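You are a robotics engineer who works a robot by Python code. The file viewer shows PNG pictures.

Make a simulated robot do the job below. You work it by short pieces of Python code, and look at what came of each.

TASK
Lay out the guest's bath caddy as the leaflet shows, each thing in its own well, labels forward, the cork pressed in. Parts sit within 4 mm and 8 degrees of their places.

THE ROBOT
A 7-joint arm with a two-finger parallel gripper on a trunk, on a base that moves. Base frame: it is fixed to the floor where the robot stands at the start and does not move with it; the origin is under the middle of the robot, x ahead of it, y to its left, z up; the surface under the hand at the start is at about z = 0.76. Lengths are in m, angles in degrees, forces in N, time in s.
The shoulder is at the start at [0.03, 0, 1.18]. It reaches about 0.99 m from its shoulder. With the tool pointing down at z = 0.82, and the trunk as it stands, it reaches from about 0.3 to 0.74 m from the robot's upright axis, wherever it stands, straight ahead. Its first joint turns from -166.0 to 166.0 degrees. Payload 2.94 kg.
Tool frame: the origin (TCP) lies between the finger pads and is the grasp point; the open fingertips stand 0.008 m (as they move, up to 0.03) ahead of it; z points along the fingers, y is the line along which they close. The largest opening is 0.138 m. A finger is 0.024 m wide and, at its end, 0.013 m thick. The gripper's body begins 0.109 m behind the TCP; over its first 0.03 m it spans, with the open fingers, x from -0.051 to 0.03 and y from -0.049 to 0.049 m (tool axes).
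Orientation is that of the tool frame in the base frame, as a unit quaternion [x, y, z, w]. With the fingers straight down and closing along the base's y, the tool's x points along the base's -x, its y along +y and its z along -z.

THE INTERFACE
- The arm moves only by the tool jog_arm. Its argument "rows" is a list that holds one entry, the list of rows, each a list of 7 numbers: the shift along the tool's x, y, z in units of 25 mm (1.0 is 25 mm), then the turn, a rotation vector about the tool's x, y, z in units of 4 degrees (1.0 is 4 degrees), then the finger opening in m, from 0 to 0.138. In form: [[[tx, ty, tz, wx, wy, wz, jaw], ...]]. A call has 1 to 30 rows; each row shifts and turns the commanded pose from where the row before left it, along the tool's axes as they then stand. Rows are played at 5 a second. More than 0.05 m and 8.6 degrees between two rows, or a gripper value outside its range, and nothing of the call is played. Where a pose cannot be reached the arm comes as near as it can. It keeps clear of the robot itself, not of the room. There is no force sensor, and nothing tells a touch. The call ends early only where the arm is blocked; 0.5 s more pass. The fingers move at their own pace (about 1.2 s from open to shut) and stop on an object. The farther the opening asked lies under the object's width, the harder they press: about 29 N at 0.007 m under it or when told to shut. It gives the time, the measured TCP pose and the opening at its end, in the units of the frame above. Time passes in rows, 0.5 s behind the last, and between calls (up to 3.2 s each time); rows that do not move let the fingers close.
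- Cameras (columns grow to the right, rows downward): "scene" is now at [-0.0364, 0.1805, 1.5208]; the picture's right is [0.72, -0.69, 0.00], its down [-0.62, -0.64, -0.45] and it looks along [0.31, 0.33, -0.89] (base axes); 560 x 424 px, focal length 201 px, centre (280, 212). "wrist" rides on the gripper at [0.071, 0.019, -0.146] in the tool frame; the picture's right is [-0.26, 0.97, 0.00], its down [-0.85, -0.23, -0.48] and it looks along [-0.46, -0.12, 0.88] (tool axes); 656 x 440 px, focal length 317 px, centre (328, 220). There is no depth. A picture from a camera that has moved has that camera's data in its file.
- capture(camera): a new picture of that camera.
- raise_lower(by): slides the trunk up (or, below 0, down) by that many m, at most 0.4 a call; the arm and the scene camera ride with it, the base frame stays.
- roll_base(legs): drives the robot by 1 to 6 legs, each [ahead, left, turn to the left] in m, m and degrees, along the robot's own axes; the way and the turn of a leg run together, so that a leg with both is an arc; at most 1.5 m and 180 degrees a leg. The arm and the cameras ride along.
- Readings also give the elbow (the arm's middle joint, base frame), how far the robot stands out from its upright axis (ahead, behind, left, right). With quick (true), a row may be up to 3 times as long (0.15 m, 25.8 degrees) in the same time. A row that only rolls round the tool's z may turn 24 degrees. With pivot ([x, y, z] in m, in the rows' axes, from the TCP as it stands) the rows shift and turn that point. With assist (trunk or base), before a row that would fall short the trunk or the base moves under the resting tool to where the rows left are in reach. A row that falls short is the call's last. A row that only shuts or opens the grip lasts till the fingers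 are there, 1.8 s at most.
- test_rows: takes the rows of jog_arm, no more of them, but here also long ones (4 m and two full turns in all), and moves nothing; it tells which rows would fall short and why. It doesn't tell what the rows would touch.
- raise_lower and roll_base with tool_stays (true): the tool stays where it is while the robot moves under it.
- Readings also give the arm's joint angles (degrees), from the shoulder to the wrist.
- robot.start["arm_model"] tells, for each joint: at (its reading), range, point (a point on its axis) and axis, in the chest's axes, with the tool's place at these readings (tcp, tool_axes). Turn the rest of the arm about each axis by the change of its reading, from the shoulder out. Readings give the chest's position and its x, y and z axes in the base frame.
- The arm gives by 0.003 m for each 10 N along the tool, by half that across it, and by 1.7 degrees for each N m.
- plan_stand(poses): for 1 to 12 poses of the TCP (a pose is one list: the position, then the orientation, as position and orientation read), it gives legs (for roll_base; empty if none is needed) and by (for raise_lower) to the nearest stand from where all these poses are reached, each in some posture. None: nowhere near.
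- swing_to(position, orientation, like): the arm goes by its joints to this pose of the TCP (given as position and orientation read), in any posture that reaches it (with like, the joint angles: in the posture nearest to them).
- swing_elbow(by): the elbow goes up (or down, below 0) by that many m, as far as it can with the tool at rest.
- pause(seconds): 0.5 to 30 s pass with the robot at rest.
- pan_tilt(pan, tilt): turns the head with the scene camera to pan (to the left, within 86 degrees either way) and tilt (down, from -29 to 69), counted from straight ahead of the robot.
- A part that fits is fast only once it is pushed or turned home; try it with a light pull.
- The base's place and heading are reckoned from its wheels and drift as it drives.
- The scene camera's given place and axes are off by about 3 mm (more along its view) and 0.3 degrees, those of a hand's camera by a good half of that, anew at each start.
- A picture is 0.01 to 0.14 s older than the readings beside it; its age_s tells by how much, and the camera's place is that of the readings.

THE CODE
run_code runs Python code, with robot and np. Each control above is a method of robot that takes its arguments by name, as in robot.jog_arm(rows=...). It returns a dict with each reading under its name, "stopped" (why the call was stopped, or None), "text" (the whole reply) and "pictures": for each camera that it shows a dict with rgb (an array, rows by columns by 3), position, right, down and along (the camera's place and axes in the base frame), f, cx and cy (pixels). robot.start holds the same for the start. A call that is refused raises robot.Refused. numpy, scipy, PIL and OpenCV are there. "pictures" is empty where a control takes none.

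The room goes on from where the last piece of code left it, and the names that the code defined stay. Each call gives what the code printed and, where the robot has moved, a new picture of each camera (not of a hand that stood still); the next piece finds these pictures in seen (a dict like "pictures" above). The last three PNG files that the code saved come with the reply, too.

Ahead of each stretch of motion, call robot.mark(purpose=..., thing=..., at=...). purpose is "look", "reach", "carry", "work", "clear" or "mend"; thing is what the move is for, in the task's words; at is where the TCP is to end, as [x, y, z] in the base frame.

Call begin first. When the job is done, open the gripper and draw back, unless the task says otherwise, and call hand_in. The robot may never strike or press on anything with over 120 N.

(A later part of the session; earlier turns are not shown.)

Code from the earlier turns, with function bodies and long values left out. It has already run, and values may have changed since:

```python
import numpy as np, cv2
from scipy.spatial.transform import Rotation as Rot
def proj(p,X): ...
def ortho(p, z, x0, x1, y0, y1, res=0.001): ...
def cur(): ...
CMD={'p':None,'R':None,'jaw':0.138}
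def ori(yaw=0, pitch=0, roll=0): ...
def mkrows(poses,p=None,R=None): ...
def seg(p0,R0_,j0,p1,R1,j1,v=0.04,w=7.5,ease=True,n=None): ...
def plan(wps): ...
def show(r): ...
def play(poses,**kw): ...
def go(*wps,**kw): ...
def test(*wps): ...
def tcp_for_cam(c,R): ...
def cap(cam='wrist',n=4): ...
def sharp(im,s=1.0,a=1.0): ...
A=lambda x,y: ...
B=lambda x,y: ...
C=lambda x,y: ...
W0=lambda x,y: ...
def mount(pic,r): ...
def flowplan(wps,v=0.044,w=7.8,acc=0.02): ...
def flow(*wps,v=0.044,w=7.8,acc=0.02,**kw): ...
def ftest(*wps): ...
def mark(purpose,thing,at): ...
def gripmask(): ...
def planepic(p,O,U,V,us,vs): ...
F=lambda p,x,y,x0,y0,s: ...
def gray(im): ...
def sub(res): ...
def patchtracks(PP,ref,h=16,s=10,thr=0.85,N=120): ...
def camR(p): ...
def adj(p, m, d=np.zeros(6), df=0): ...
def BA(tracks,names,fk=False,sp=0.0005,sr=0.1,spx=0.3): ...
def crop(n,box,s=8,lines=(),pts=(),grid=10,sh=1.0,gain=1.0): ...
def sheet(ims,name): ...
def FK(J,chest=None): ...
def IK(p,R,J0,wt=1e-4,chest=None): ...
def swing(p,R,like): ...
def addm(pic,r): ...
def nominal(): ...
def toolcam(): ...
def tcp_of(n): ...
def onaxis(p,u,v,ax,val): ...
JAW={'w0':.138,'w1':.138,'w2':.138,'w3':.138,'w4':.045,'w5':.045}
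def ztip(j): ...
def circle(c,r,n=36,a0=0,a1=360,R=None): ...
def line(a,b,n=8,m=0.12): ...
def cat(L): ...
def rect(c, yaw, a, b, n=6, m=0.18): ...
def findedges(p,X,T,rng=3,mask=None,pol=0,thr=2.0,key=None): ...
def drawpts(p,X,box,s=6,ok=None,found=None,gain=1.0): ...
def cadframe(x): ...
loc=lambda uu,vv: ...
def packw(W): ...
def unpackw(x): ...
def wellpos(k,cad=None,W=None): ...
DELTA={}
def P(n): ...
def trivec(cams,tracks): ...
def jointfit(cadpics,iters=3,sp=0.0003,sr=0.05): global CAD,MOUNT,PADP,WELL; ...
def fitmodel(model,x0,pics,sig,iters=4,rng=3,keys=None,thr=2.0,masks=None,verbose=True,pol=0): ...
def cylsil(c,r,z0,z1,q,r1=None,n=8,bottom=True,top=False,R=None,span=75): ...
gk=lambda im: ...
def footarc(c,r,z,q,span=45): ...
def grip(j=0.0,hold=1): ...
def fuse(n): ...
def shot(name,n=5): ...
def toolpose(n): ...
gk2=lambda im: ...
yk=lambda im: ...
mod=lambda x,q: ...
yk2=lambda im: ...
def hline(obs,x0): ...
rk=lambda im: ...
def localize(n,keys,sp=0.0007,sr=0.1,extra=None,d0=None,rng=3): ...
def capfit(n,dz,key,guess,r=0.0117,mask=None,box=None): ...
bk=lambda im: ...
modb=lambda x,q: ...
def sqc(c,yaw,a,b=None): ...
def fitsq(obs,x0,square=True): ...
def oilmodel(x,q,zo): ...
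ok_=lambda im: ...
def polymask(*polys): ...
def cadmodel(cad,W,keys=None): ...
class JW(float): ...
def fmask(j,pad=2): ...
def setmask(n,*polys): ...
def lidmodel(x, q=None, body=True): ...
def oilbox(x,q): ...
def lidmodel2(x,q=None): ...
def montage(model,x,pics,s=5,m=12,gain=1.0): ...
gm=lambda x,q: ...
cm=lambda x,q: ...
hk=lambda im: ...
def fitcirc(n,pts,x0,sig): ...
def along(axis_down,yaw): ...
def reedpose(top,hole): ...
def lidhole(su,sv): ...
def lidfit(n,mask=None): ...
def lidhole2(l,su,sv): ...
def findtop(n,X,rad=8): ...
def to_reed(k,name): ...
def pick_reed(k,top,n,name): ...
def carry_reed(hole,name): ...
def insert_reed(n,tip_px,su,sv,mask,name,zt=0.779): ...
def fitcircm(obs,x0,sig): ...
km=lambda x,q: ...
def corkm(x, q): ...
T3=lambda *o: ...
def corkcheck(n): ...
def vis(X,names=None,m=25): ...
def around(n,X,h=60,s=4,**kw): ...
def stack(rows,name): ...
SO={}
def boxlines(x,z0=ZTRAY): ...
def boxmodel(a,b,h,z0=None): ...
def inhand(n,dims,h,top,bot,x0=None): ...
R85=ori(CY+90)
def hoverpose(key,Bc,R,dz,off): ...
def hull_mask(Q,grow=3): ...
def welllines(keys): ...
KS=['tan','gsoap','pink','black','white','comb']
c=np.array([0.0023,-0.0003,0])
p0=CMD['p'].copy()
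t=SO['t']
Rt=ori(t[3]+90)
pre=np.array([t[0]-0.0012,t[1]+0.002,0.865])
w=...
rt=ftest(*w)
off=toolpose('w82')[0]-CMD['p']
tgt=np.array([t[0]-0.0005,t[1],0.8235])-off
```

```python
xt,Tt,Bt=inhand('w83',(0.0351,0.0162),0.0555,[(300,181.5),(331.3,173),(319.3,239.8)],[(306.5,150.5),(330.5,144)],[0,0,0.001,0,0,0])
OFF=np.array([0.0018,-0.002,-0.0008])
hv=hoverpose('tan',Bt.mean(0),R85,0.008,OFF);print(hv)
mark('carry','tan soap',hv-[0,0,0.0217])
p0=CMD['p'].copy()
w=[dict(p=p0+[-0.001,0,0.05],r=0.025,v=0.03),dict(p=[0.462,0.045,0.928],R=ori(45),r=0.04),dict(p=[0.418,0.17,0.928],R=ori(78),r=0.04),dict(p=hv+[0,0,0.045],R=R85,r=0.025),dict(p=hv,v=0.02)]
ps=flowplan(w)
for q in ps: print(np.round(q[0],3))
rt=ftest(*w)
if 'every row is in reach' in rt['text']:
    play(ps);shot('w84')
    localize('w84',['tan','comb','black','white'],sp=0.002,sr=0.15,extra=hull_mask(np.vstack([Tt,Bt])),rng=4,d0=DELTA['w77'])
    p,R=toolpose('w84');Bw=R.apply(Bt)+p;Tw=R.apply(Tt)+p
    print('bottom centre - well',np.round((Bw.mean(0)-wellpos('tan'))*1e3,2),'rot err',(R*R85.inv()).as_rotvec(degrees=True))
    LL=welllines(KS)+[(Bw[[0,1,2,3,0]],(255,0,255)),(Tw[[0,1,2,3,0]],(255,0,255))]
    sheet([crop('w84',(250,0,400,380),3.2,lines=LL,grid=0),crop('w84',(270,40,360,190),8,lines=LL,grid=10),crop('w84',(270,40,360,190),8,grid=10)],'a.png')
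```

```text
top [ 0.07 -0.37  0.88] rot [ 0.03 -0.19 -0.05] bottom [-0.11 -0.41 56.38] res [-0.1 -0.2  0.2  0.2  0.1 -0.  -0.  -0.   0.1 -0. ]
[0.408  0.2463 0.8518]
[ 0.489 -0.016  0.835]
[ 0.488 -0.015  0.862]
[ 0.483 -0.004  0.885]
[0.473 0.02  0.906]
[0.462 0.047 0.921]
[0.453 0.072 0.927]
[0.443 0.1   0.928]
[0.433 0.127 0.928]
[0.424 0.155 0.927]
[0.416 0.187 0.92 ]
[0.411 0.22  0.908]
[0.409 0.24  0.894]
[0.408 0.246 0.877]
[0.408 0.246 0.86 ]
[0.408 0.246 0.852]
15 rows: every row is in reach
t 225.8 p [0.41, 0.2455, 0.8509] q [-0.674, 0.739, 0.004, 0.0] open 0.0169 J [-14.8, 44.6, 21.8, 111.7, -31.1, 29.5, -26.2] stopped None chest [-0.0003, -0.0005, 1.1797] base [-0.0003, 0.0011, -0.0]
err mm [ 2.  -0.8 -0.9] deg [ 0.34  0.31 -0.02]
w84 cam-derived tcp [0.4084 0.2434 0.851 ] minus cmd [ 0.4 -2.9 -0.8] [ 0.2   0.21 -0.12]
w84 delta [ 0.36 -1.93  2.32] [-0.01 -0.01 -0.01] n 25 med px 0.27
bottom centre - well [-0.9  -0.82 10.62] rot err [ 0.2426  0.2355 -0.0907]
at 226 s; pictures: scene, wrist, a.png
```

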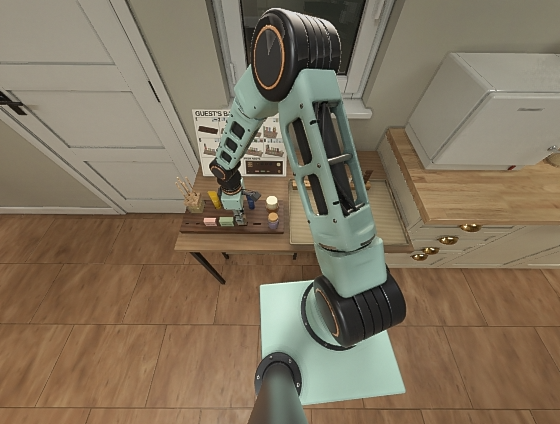

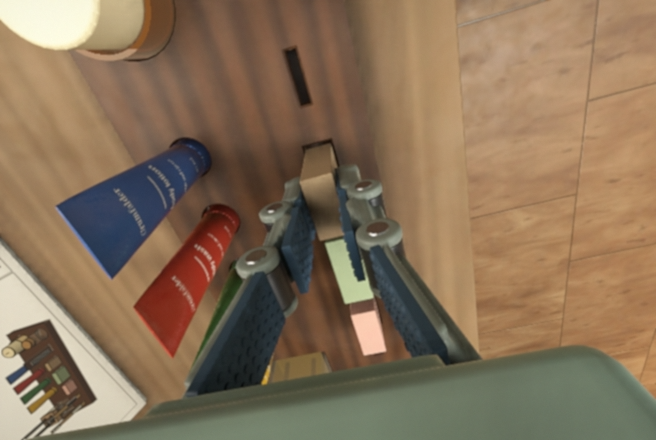

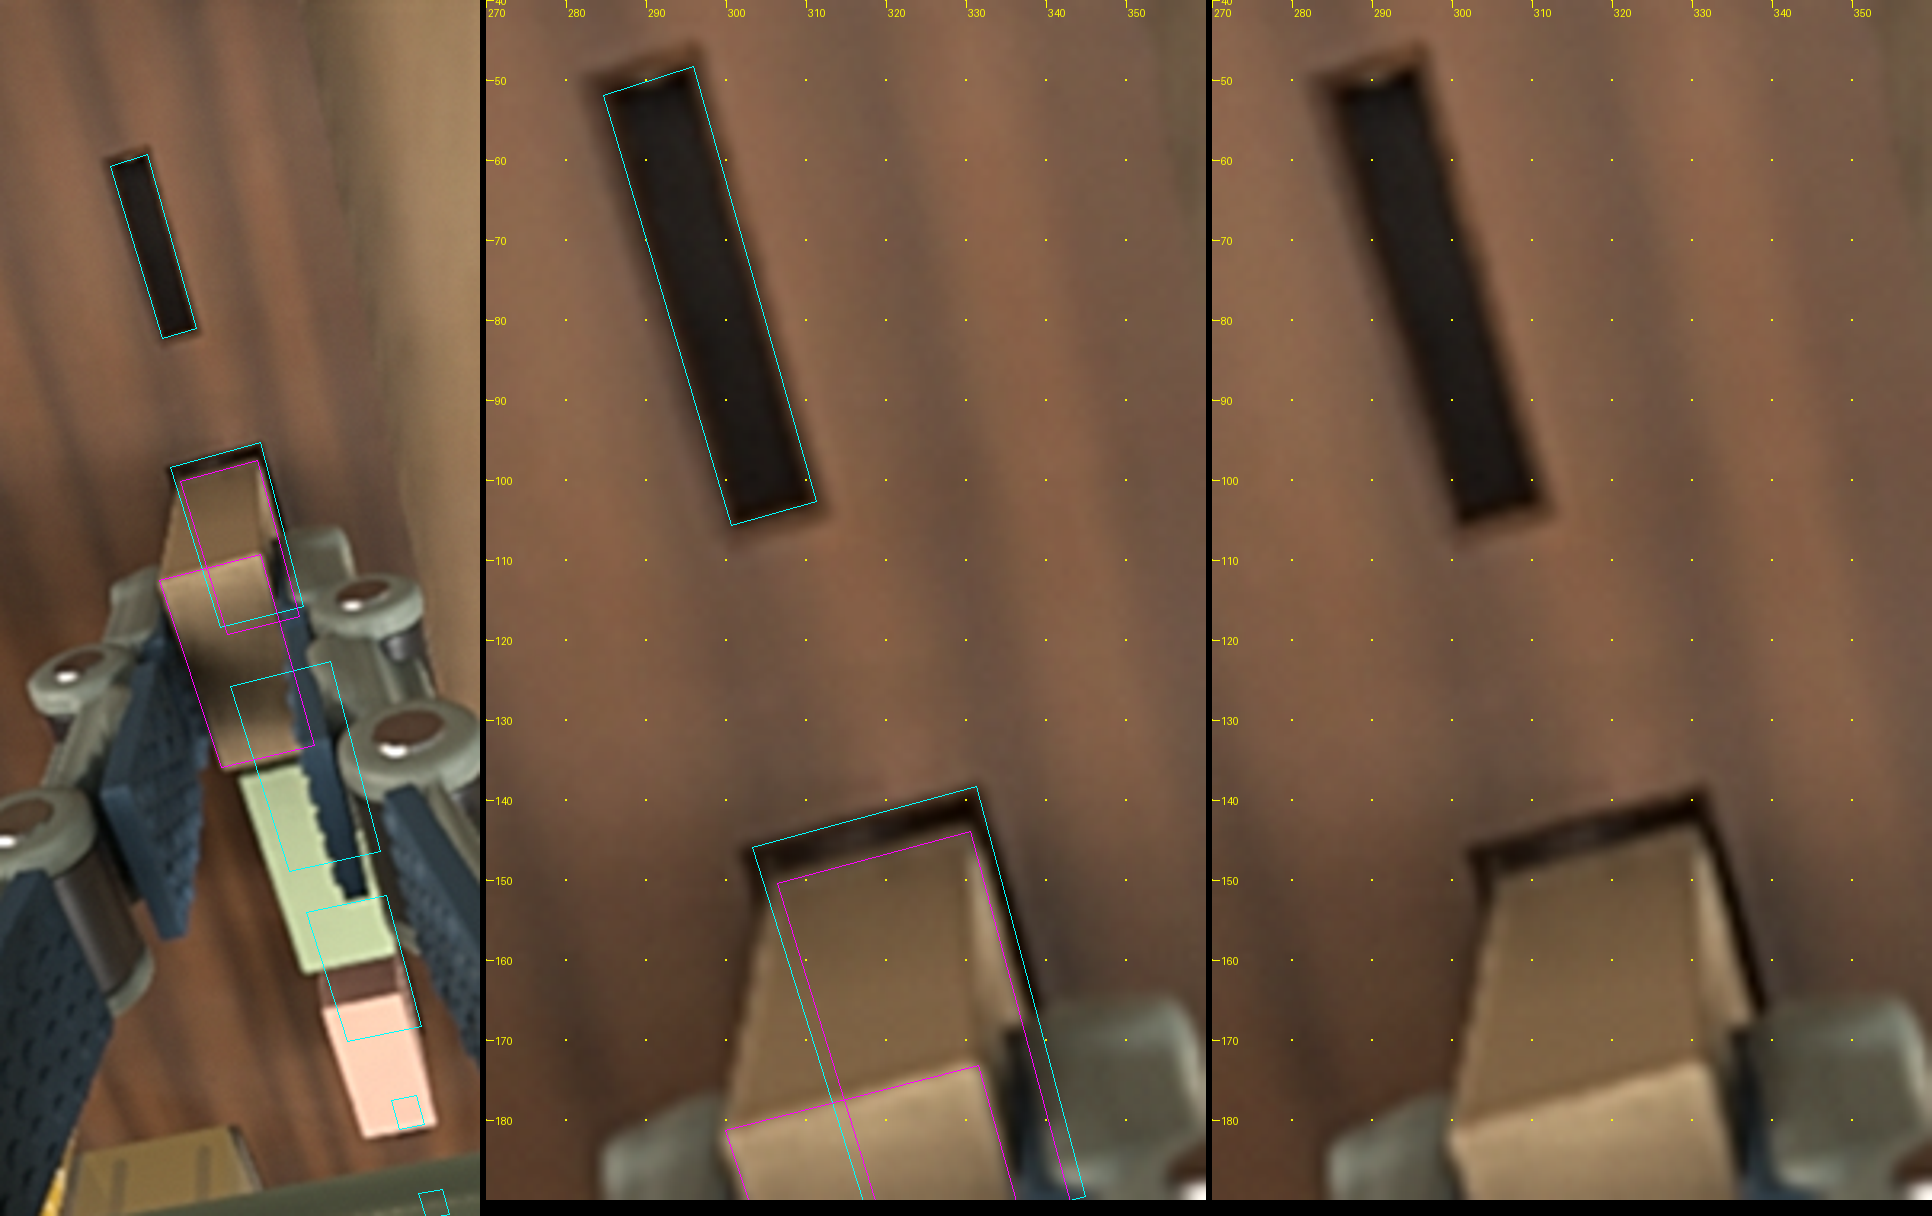

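```python
p0=CMD['p'].copy();c=np.array([0.001,0.0002,0])
flow(dict(p=p0+c+[0,0,-0.002],r=0.001,v=0.004),dict(p=p0+c+[0,0,-0.0217],v=0.007))
shot('w85')
sheet([crop('w85',(250,0,400,380),3.2,grid=0),crop('w85',(270,40,360,190),8,grid=10)],'a.png')
for k_,X in dict(w=(0.58,-0.254,0.88),b=(0.587,-0.195,0.88),c=(0.578,-0.324,0.85)).items():
    print(k_)
    for o in vis(X): print('  ',o)
```

```text
t 226.8 p [0.4108, 0.2462, 0.8323] q [-0.672, 0.74, 0.003, 0.0] open 0.0169 J [-16.3, 47.4, 20.0, 110.7, -32.3, 27.5, -25.2] stopped None chest [-0.0003, -0.0005, 1.1797] base [-0.0003, 0.0011, -0.0]
err mm [ 1.8 -0.3  2.2] deg [ 0.25  0.23 -0.27]
w85 cam-derived tcp [0.4107 0.2449 0.831 ] minus cmd [ 1.7 -1.6  0.9] [ 0.19  0.23 -0.16]
w
   ('w3', 294, 162, 0.34, [0.32, -0.2, 1.1])
   ('w4', 230, 136, 0.36, [0.37, -0.15, 1.19])
   ('w44', 79, 210, 0.3, [0.53, 0.02, 1.14])
   ('w45', 54, 222, 0.27, [0.53, 0.02, 1.11])
   ('w49', 110, 194, 0.29, [0.55, -0.02, 1.14])
   ('w50', 90, 208, 0.26, [0.55, -0.02, 1.11])
   ('w53', 154, 189, 0.29, [0.53, -0.06, 1.14])
   ('w54', 136, 202, 0.26, [0.53, -0.06, 1.11])
   ('w57', 192, 174, 0.27, [0.54, -0.12, 1.15])
   ('w58', 179, 190, 0.25, [0.54, -0.12, 1.12])
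b
   ('w3', 350, 163, 0.34, [0.32, -0.2, 1.1])
   ('w4', 283, 139, 0.36, [0.37, -0.15, 1.19])
   ('w5', 201, 56, 0.3, [0.53, -0.09, 1.22])
   ('w39', 607, 354, 0.22, [0.35, -0.31, 1.03])
   ('w44', 135, 197, 0.29, [0.53, 0.02, 1.14])
   ('w45', 115, 209, 0.27, [0.53, 0.02, 1.11])
   ('w49', 169, 181, 0.28, [0.55, -0.02, 1.14])
   ('w50', 154, 194, 0.26, [0.55, -0.02, 1.11])
   ('w53', 214, 175, 0.28, [0.53, -0.06, 1.14])
   ('w54', 202, 187, 0.25, [0.53, -0.06, 1.11])
   ('w57', 259, 157, 0.27, [0.54, -0.12, 1.15])
   ('w58', 252, 172, 0.24, [0.54, -0.12, 1.12])
   ('w68', 553, 333, 0.13, [0.46, -0.25, 0.98])
c
   ('w3', 233, 144, 0.35, [0.32, -0.2, 1.1])
   ('w4', 174, 123, 0.38, [0.37, -0.15, 1.19])
   ('w10', 148, 77, 0.2, [0.63, -0.22, 1.07])
   ('w11', 111, 86, 0.17, [0.63, -0.22, 1.03])
   ('w44', 47, 214, 0.34, [0.53, 0.02, 1.14])
   ('w49', 73, 203, 0.33, [0.55, -0.02, 1.14])
   ('w50', 52, 216, 0.3, [0.55, -0.02, 1.11])
   ('w53', 110, 197, 0.33, [0.53, -0.06, 1.14])
   ('w54', 91, 208, 0.3, [0.53, -0.06, 1.11])
   ('w57', 138, 187, 0.31, [0.54, -0.12, 1.15])
   ('w58', 121, 202, 0.28, [0.54, -0.12, 1.12])
   ('w68', 275, 338, 0.18, [0.46, -0.25, 0.98])
at 227 s; pictures: scene, wrist, a.png
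```

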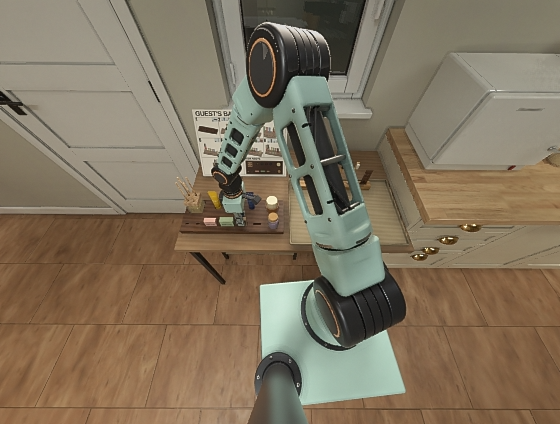

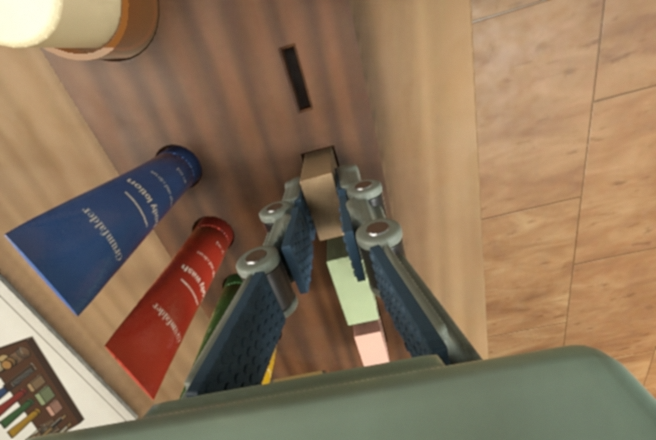

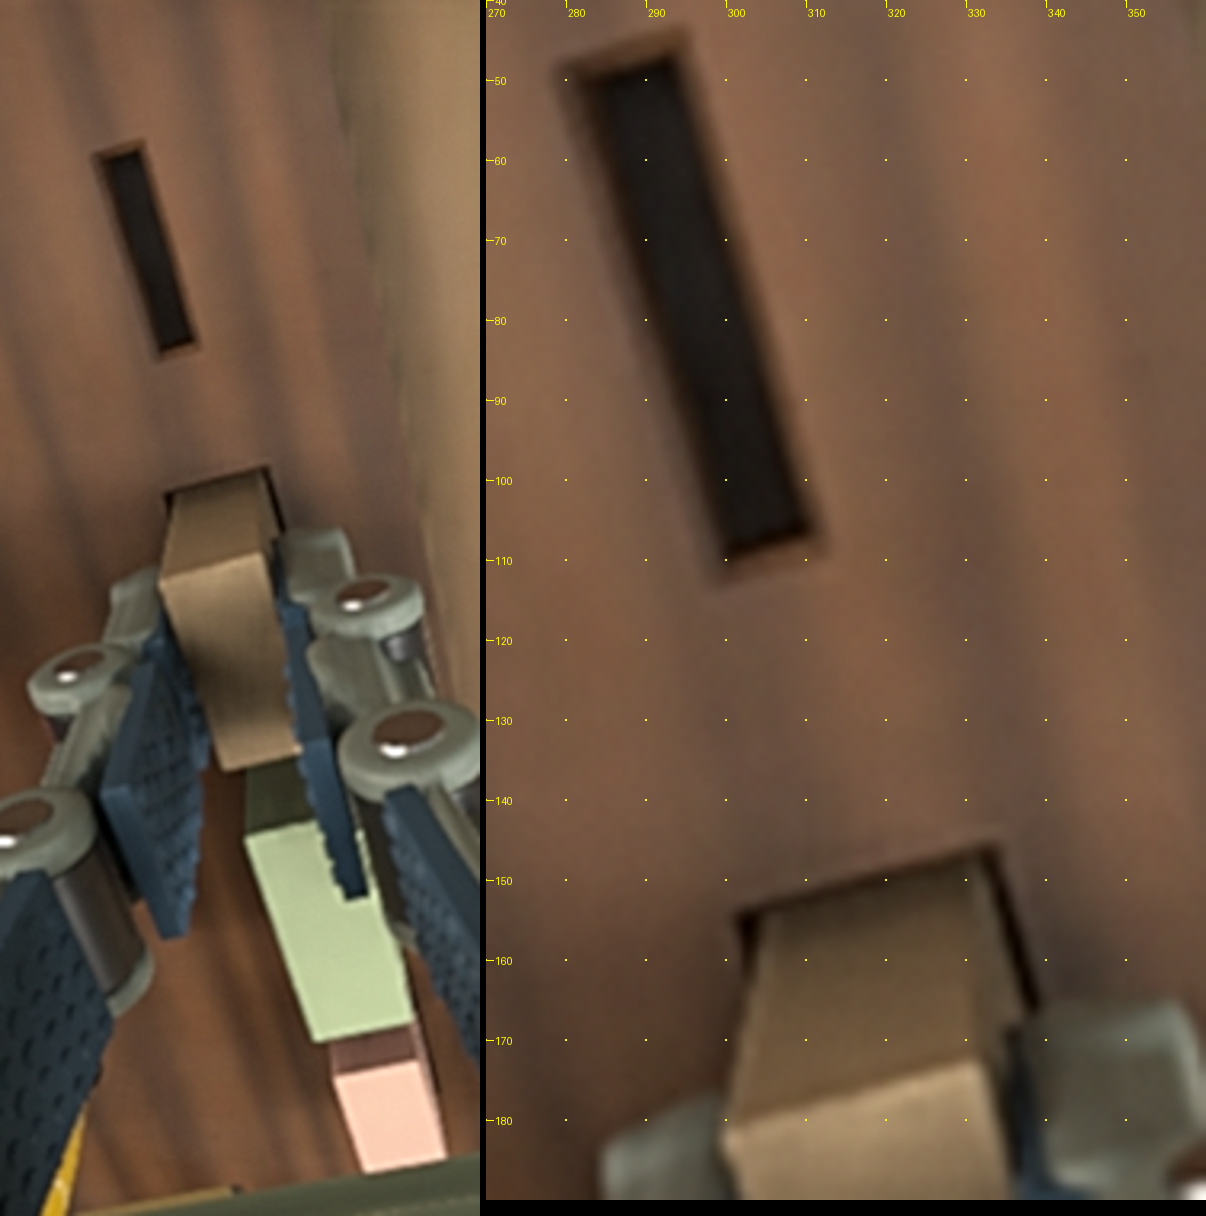

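```python
X=(0.582,-0.26,0.87)
stack([[around('w3',X,110,4.2,grid=20),around('w58',X,110,4.2,grid=20)]],'a.png')
stack([[crop('w10',(0,0,656,440),1.45,grid=0),crop('w68',(0,0,656,440),1.45,grid=0)],[crop('w78',(0,150,260,440),2.6,grid=20),crop('w39',(400,150,656,440),2.6,grid=20)]],'b.png')
stack([[around('w54',X,110,4.2,grid=20),around('w45',X,110,4.2,grid=20)]],'c.png')
```

```text
at 227 s; pictures: a.png, b.png, c.png
```

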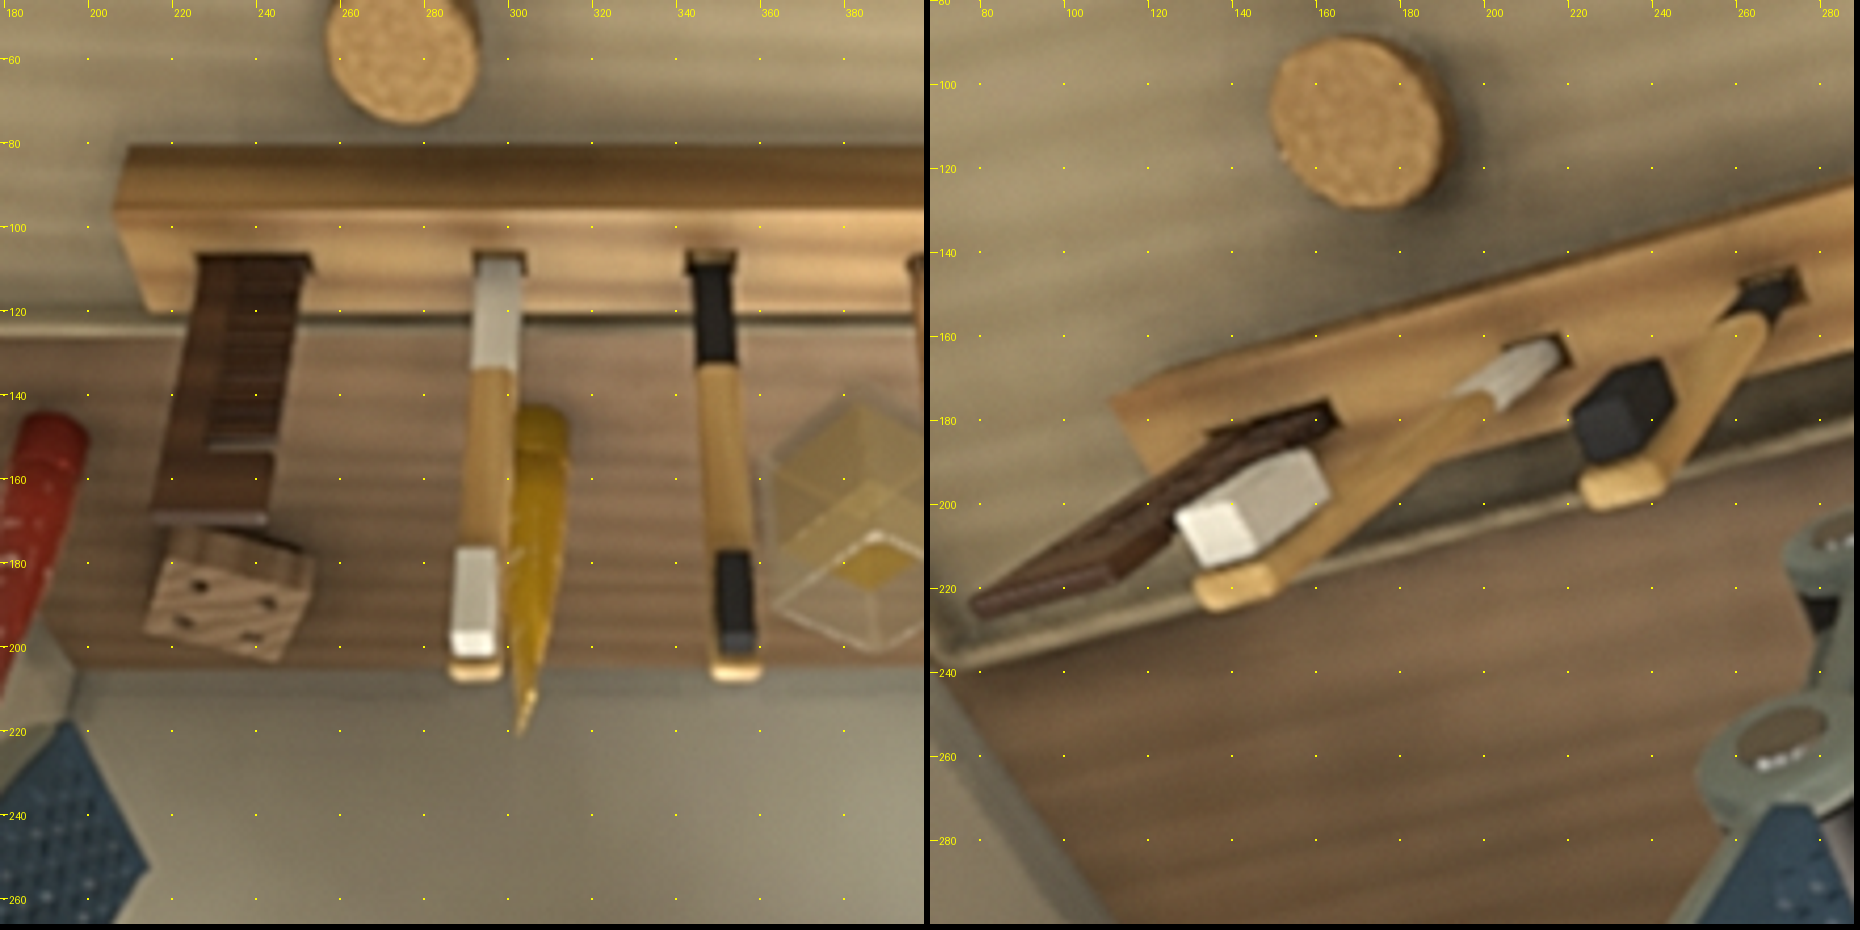

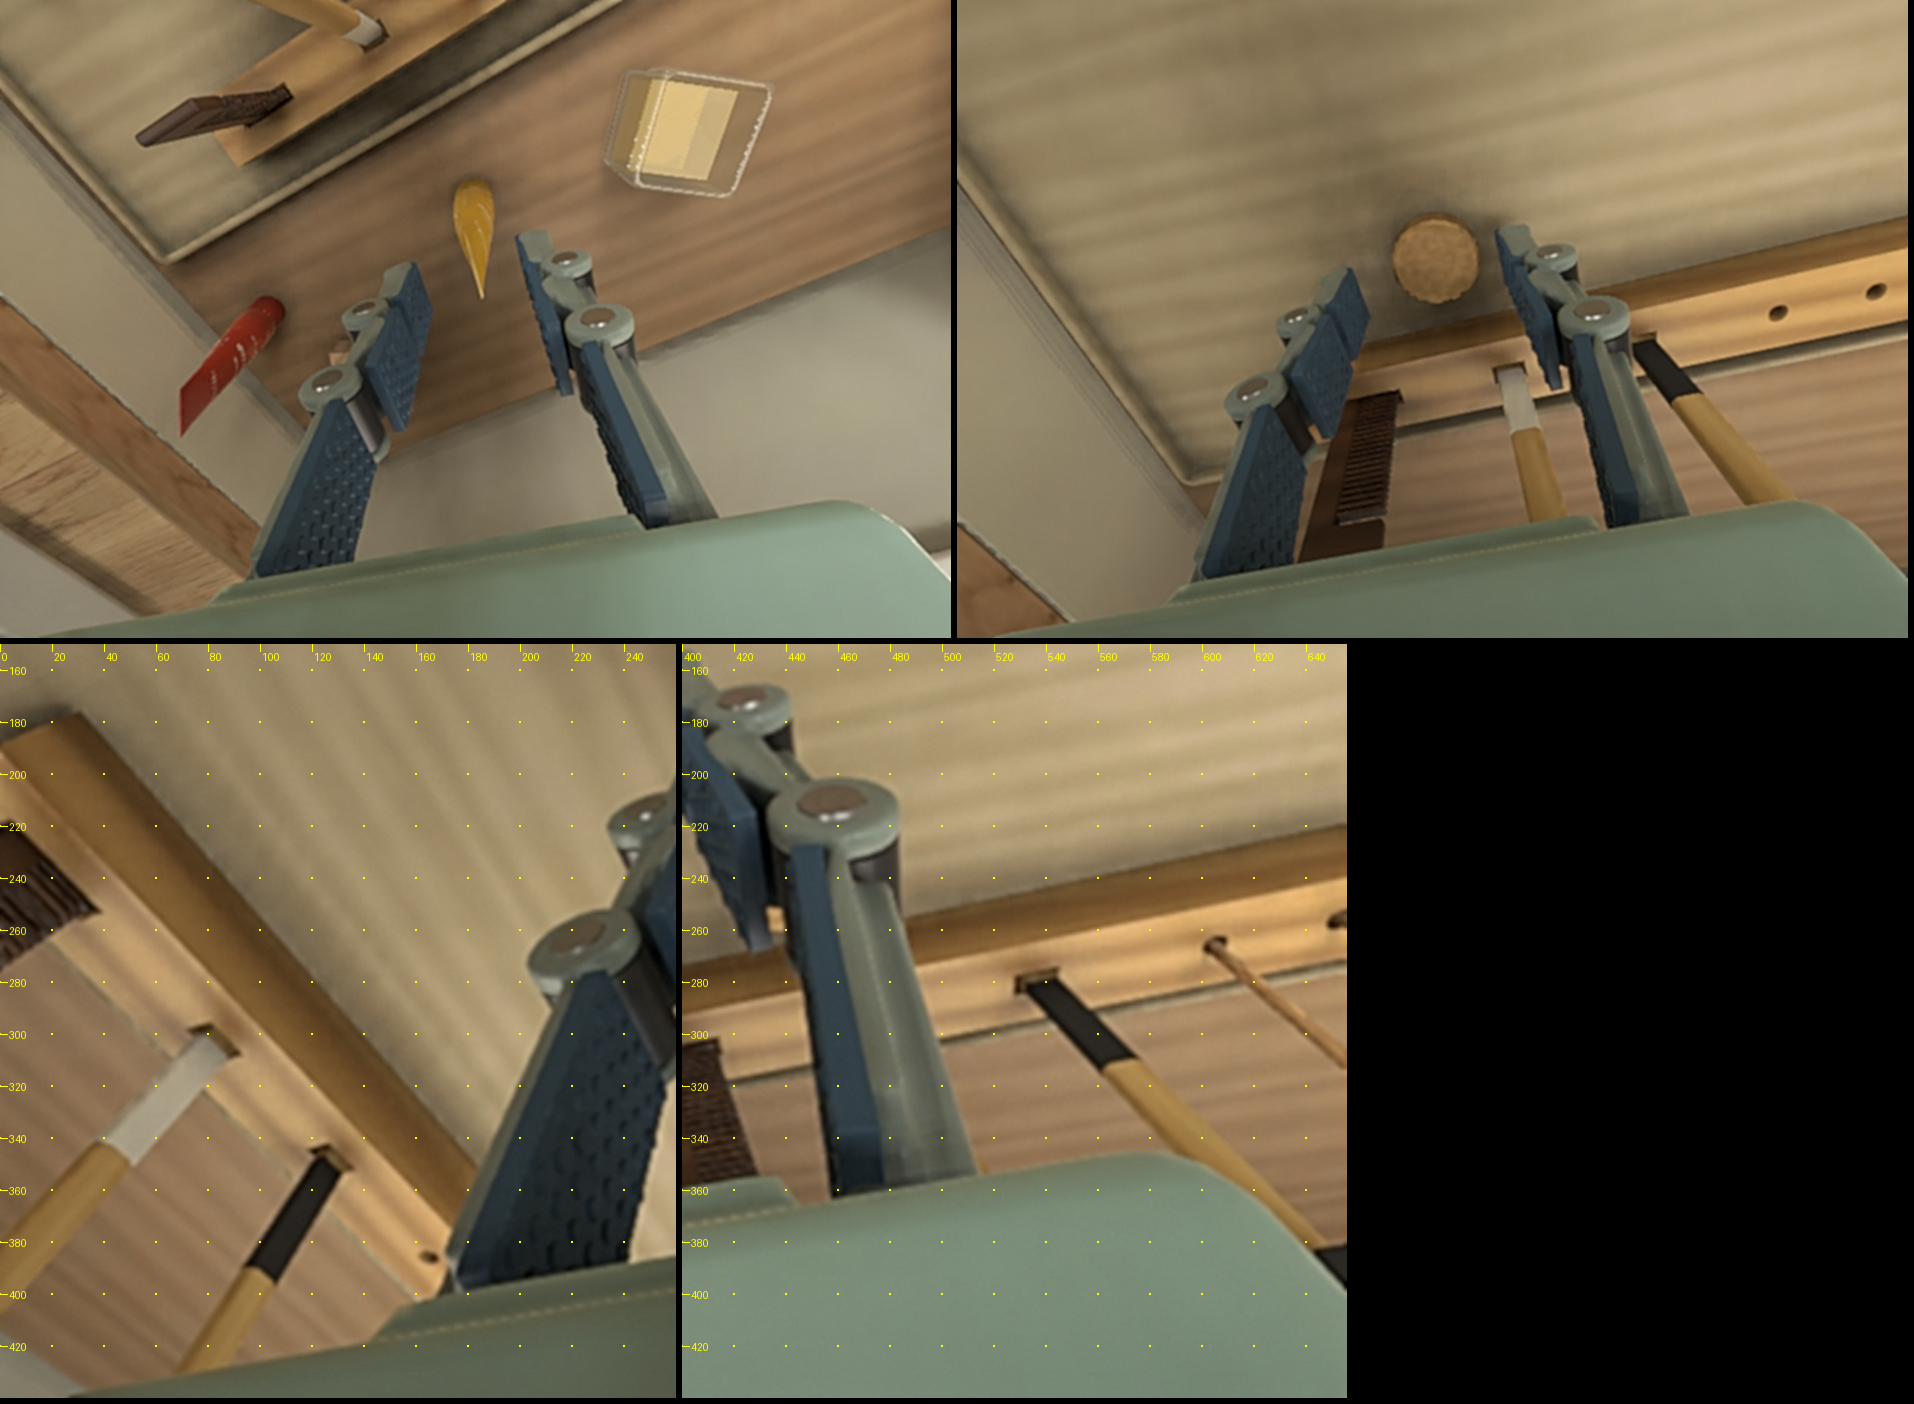

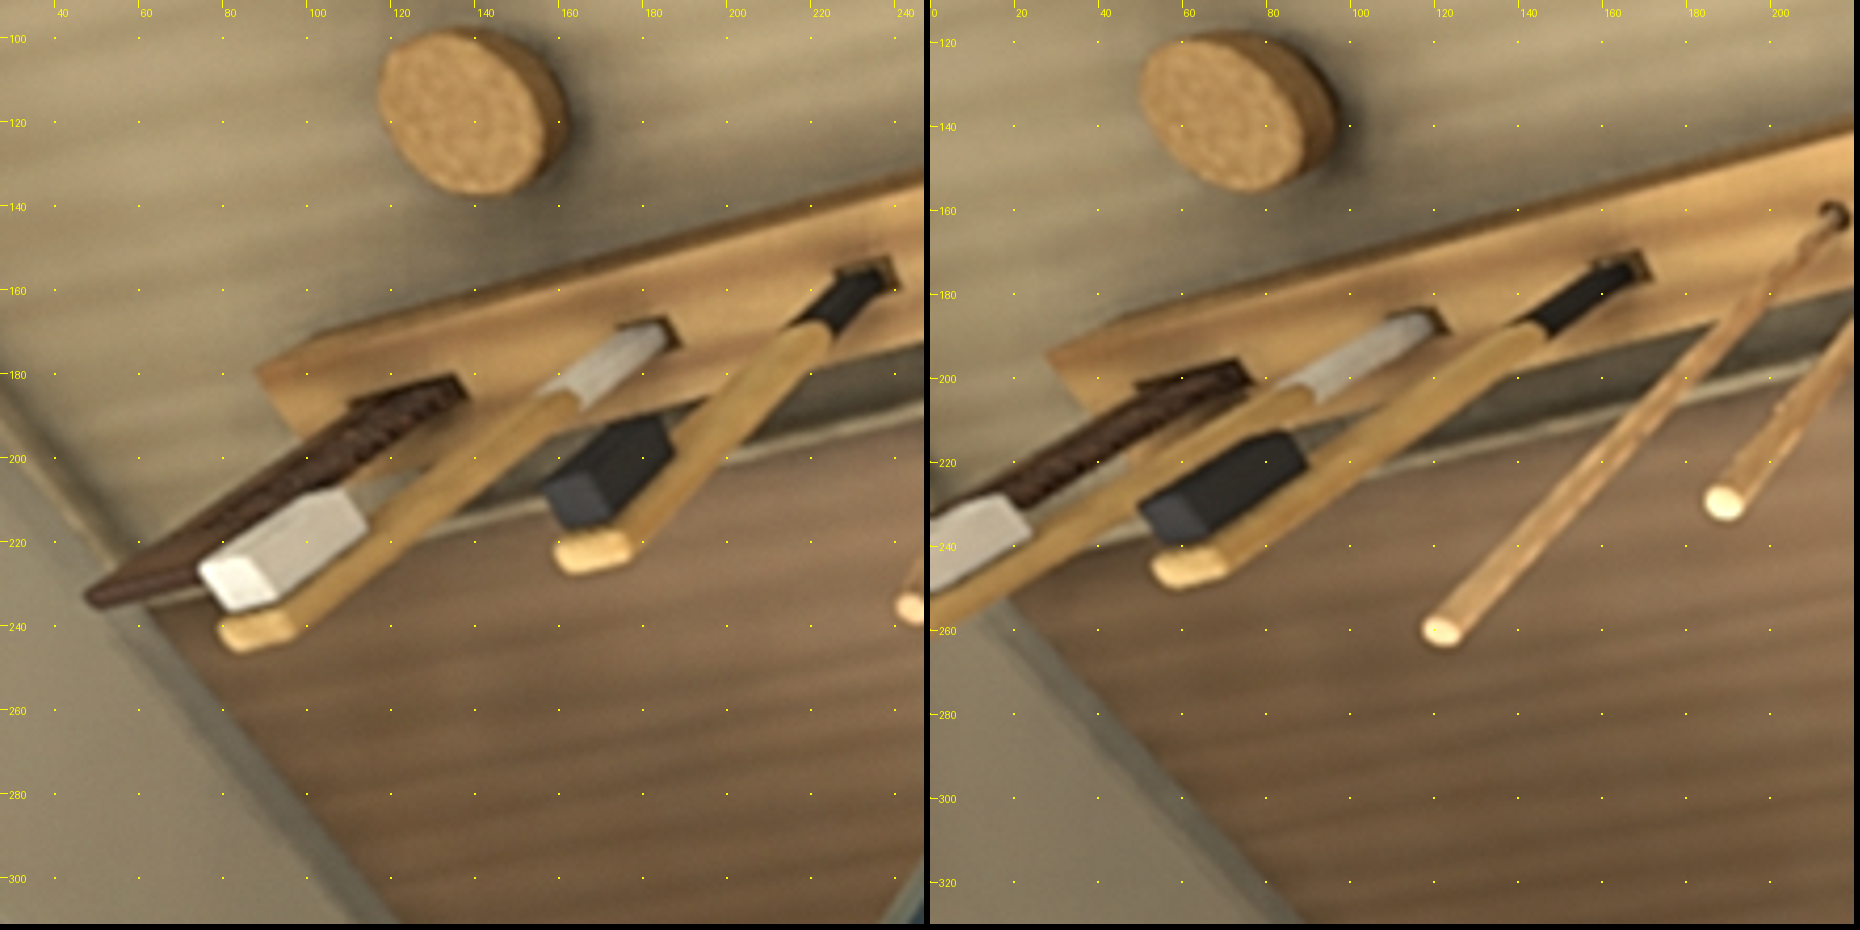

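```python
tc=toolcam()
for nm,(u,v) in dict(tip_in=(357,162),tip_out=(377,159),piv1=(391,177),piv1_out=(409,178),piv2=(414,219),piv2_out=(438,222),padtop=(387,222),link_out=(495,357),link_in=(445,360)).items():
    print(nm,[np.round(onaxis(tc,u,v,0,x)*1e3,1) for x in (0.012,0.015)])
def boxe(c,Rb,a,b,z0,z1):
    T=np.array([[sx*b/2,sy*a/2,0] for sx,sy in((-1,-1),(1,-1),(1,1),(-1,1))])
    A=Rb.apply(T+[0,0,z0])+c;B=Rb.apply(T+[0,0,z1])+c
    return A,B
def bl(A,B): return [A[[0,1,2,3,0]],B[[0,1,2,3,0]]]+[np.array([A[i],B[i]]) for i in range(4)]
stack([[crop('w58',(120,175,180,235),10,grid=10),crop('w58',(210,150,270,210),10,grid=10),crop('w58',(70,170,170,235),7,grid=10)],[crop('w54',(65,195,125,255),10,grid=10),crop('w54',(145,180,205,240),10,grid=10),crop('w3',(275,160,375,220),7,grid=10)]],'a.png')
stack([[crop('w68',(350,220,560,380),4.5,grid=10),crop('w78',(0,280,150,440),4.5,grid=10)],[crop('w83',(0,250,100,330),6,grid=10),crop('w82',(0,210,120,320),4.5,grid=10),crop('w79',(0,310,130,440),4,grid=10)]],'b.png')
```

```text
tip_in [array([12. , 21.2, 24.4]), array([15. , 21.1, 15.5])]
tip_out [array([12. , 32. , 20.9]), array([15. , 31.4, 12.1])]
piv1 [array([12. , 34.4, -8.6]), array([ 15. ,  33.7, -15.8])]
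piv1_out [array([ 12. ,  41.4, -14.7]), array([ 15. ,  40.2, -21.6])]
piv2 [array([ 12. ,  35. , -50.1]), array([ 15. ,  34.2, -55.2])]
piv2_out [array([ 12. ,  41.6, -55.5]), array([ 15. ,  40.5, -60.2])]
padtop [array([ 12. ,  26. , -47.9]), array([ 15. ,  25.7, -53.1])]
link_out [array([  12. ,   36.8, -106.3]), array([  15. ,   35.9, -108.4])]
link_in [array([  12. ,   27.8, -105.1]), array([  15. ,   27.4, -107.3])]
at 227 s; pictures: a.png, b.png
```

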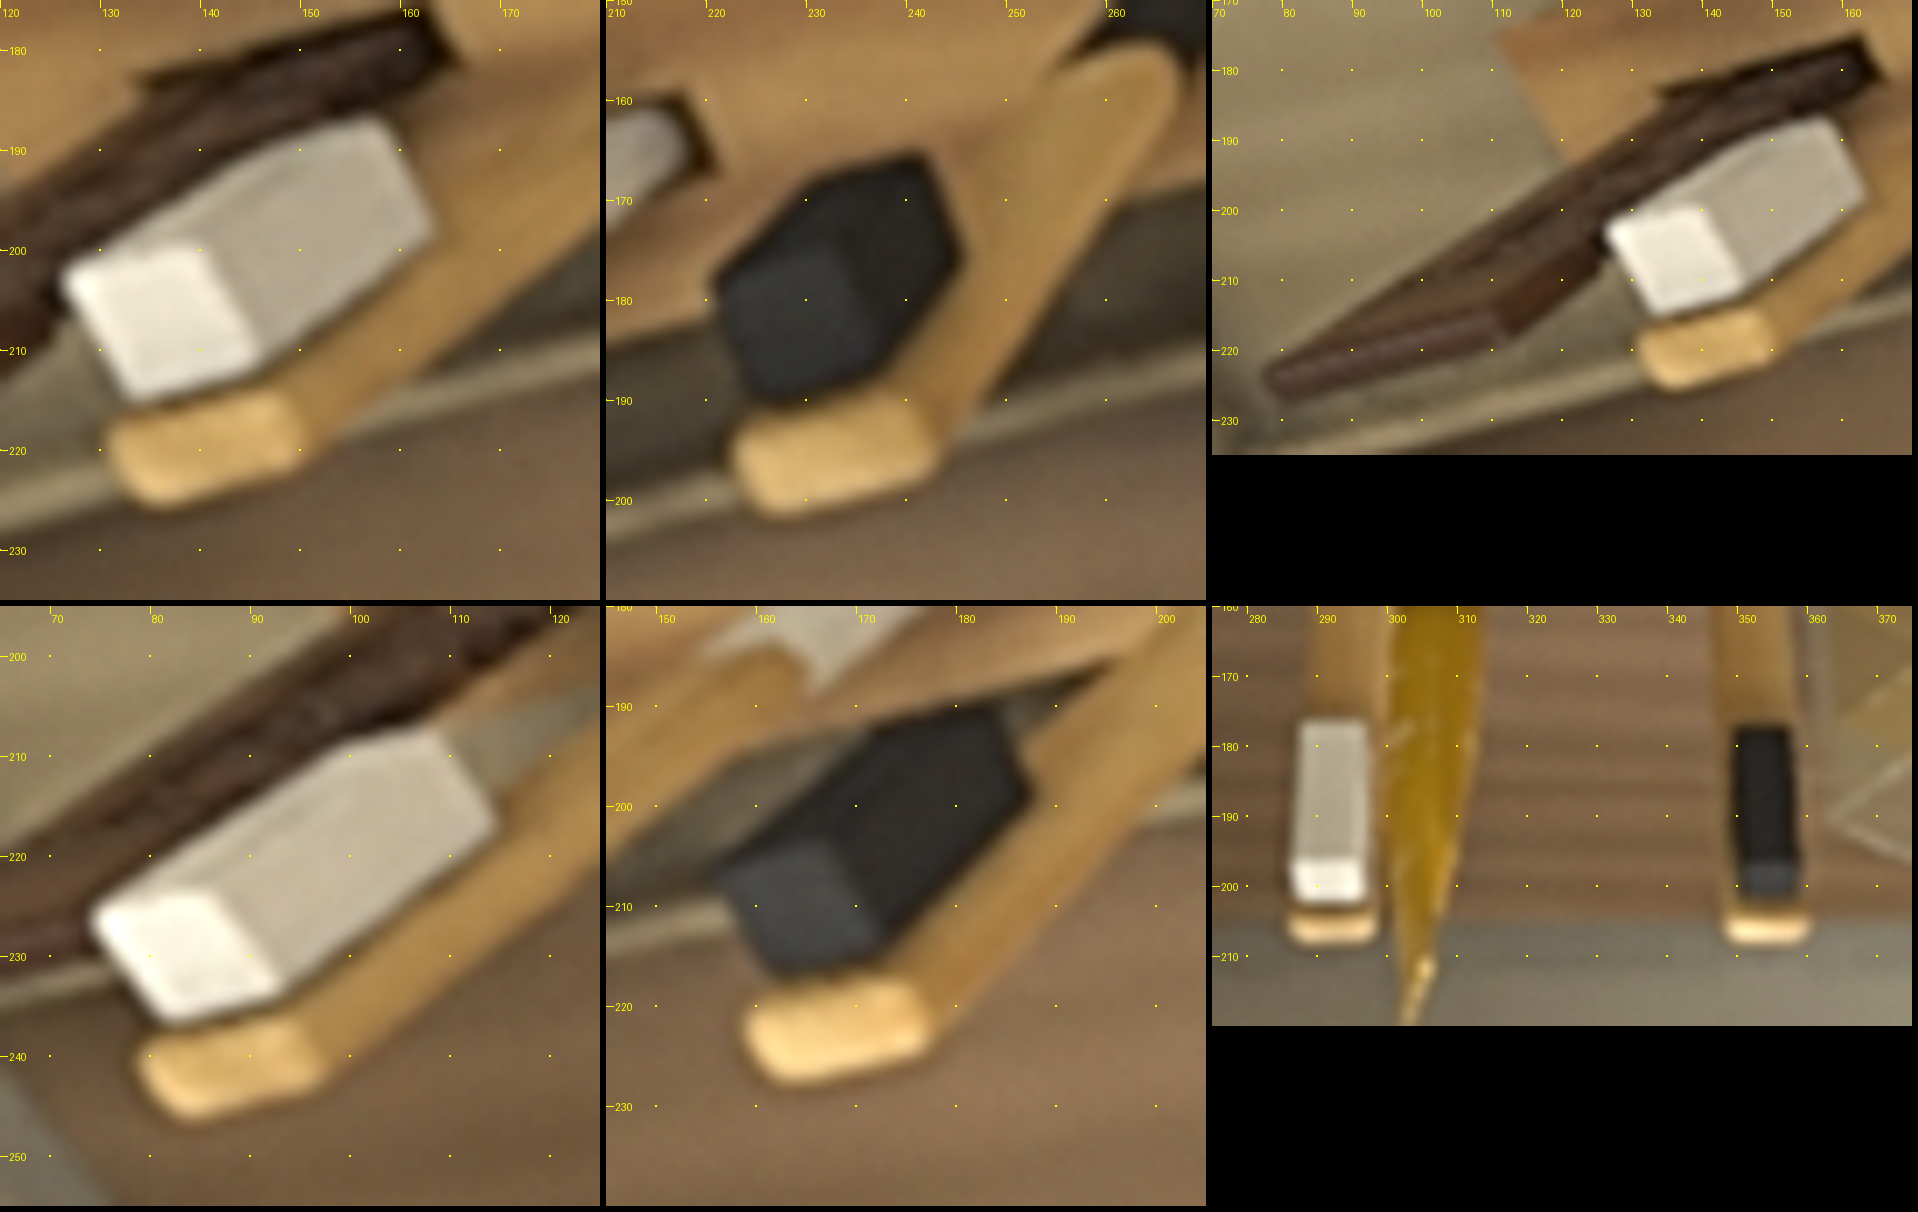

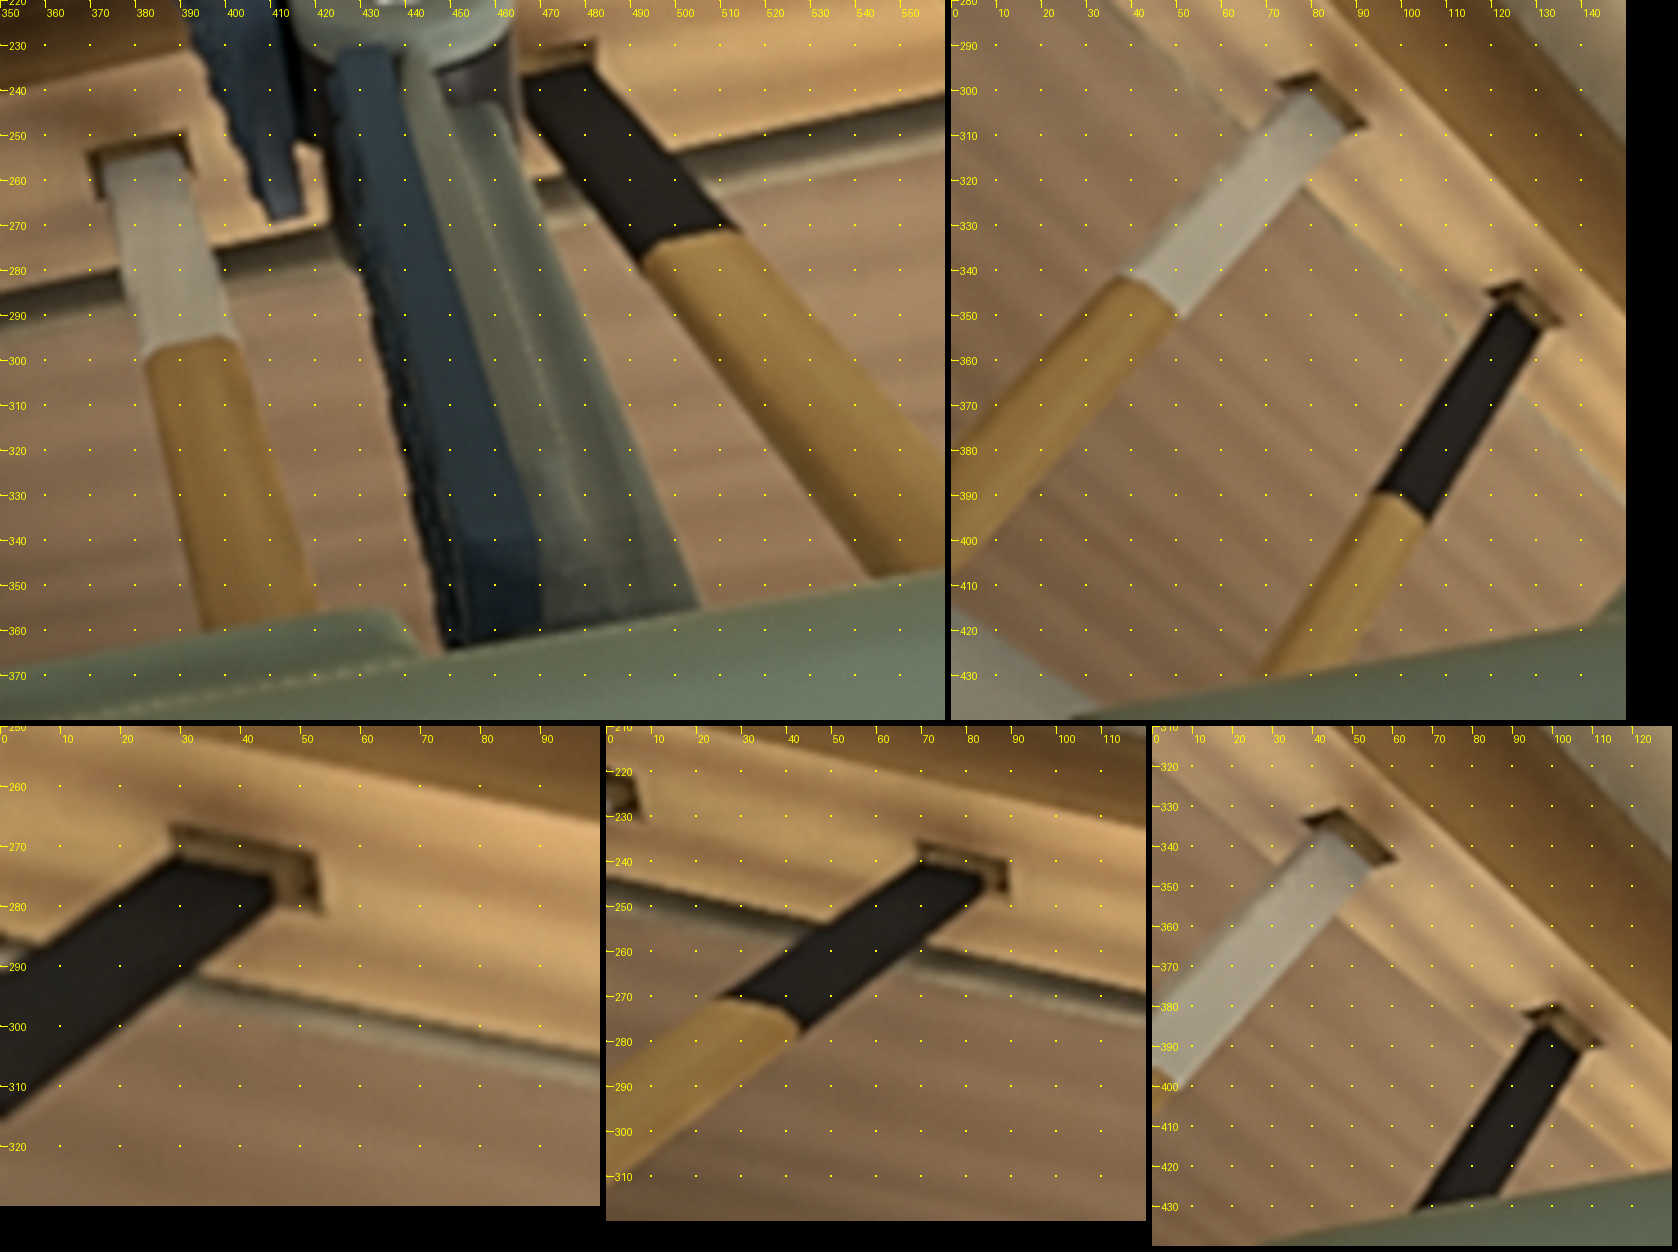

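```python
RY=-5.9
def rrect(a,b,r,n=5):
    P_=[]
    for (sx,sy,a0) in((1,1,0),(-1,1,90),(-1,-1,180),(1,-1,270)):
        for t_ in np.radians(np.linspace(a0,a0+90,n)):
            P_.append([sx*(b/2-r)+r*np.cos(t_),sy*(a/2-r)+r*np.sin(t_),0])
    return np.array(P_)
def brushR(yaw,lx,ly): return Rot.from_euler('z',yaw,degrees=True)*Rot.from_rotvec(np.radians([-ly,lx,0]))
def sil(c,Rb,sec,s0,s1,q,n=10):
    ax=Rb.apply([0,0,1]);S=Rb.apply(sec);m=c+ax*(s0+s1)/2
    d=m-q['position'];nr=np.cross(d,ax);k_=S@nr
    return [line(c+S[i]+ax*s0,c+S[i]+ax*s1,n,0.02) for i in(k_.argmax(),k_.argmin())]
pics=['w3','w58','w54','w45','w68','w78','w79','w82','w83','w39']
from scipy.optimize import least_squares
def bundle(x0,pics,iters=4):
    # x: [wx,wy,wlx,wly, bx,by,blx,bly, a,b, swx,swy,sbx,sby, sa,sb, ztop, ltop] + 3 per pic
    def model(x,q):
        L=[];sec=rrect(x[8],x[9],0.0015)
        for o,so in((0,10),(4,12)):
            c=np.array([x[o],x[o+1],0.795]);Rb=brushR(RY,x[o+2],x[o+3])
            L+=sil(c,Rb,sec,0.008,0.10,q,14)
            top=c+Rb.apply([0,0,x[17]]);yy=Rb.apply([0,1,0]);xx=Rb.apply([1,0,0])
            L.append(line(top+xx*x[9]/2-yy*0.003,top+xx*x[9]/2+yy*0.003,4))
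            Q=sqc([x[so],x[so+1],x[16]],RY,x[14],x[15])
            L.append(line(Q[0],Q[1],5,0.15));L.append(line(Q[1],Q[1]*0.5+Q[2]*0.5,2,0.25));L.append(line(Q[0],Q[0]*0.5+Q[3]*0.5,2,0.25))
        return cat(L)
    x=np.r_[x0,np.zeros(3*len(pics))];xi=x.copy()
    sig=np.r_[[.005,.005,3,3]*2,.001,.001,[.005]*4,.002,.002,.002,.002,[0.0012]*(3*len(pics))]
    def cam(x,i):
        q=dict(P(pics[i]));q['position']=q['position']+x[18+3*i:21+3*i];return q
    for it in range(iters):
        E=[]
        for i,n in enumerate(pics):
            q=cam(x,i);X,T=model(x,q);f,nr,ok,b=findedges(q,X,T,3 if it<2 else 2,fmask(JAW[n],2),thr=2.0);E.append((f[ok],nr[ok],ok))
        def res(x):
            o=[]
            for i,(f,nr,ok) in enumerate(E):
                q=cam(x,i);o.append(((proj(q,model(x,q)[0][ok])-f)*nr).sum(1)/0.5)
            return np.concatenate(o+[(x-xi)/sig])
        s=least_squares(res,x,loss='soft_l1',x_scale=sig,max_nfev=8);x=s.x
    print(np.round(x[:18],4));print(np.round(x[18:].reshape(-1,3)*1e3,1));print('med',np.median(np.abs(s.fun[:-len(x)]))*0.5)
    return x,[cam(x,i) for i in range(len(pics))],model
xb,cams,bm=bundle([0.5835,-0.2544,-2,0,0.5897,-0.195,-2,0,0.0115,0.0055,0.5835,-0.2544,0.5897,-0.195,0.0145,0.009,0.795,0.1417],pics)
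def dp(i,box,s): 
    return drawpts(cams[i],bm(xb,cams[i])[0],box,s)
stack([[dp(0,(270,95,380,220),5),dp(1,(120,135,290,235),6)],[dp(4,(350,220,560,380),4),dp(5,(0,280,150,440),4)]],'a.png')
```

```text
[ 0.5835 -0.2541 -2.167  -0.1778  0.5892 -0.195  -2.1383  0.046   0.0113
  0.0057  0.5846 -0.2547  0.5894 -0.195   0.0153  0.0089  0.7956  0.1423]
[[ 1.5 -1.2  0.2]
 [-0.   0.1 -0.6]
 [-1.8  1.2  0.7]
 [-0.5  0.3 -0.3]
 [-0.2  1.5 -0.2]
 [ 0.3 -0.4  0.4]
 [ 0.2 -0.9 -0.2]
 [ 0.3  0.3 -0.1]
 [ 0.  -0.2  0.2]
 [-0.2 -0.4 -0.4]]
med 0.20845346754952299
at 227 s; pictures: a.png
```

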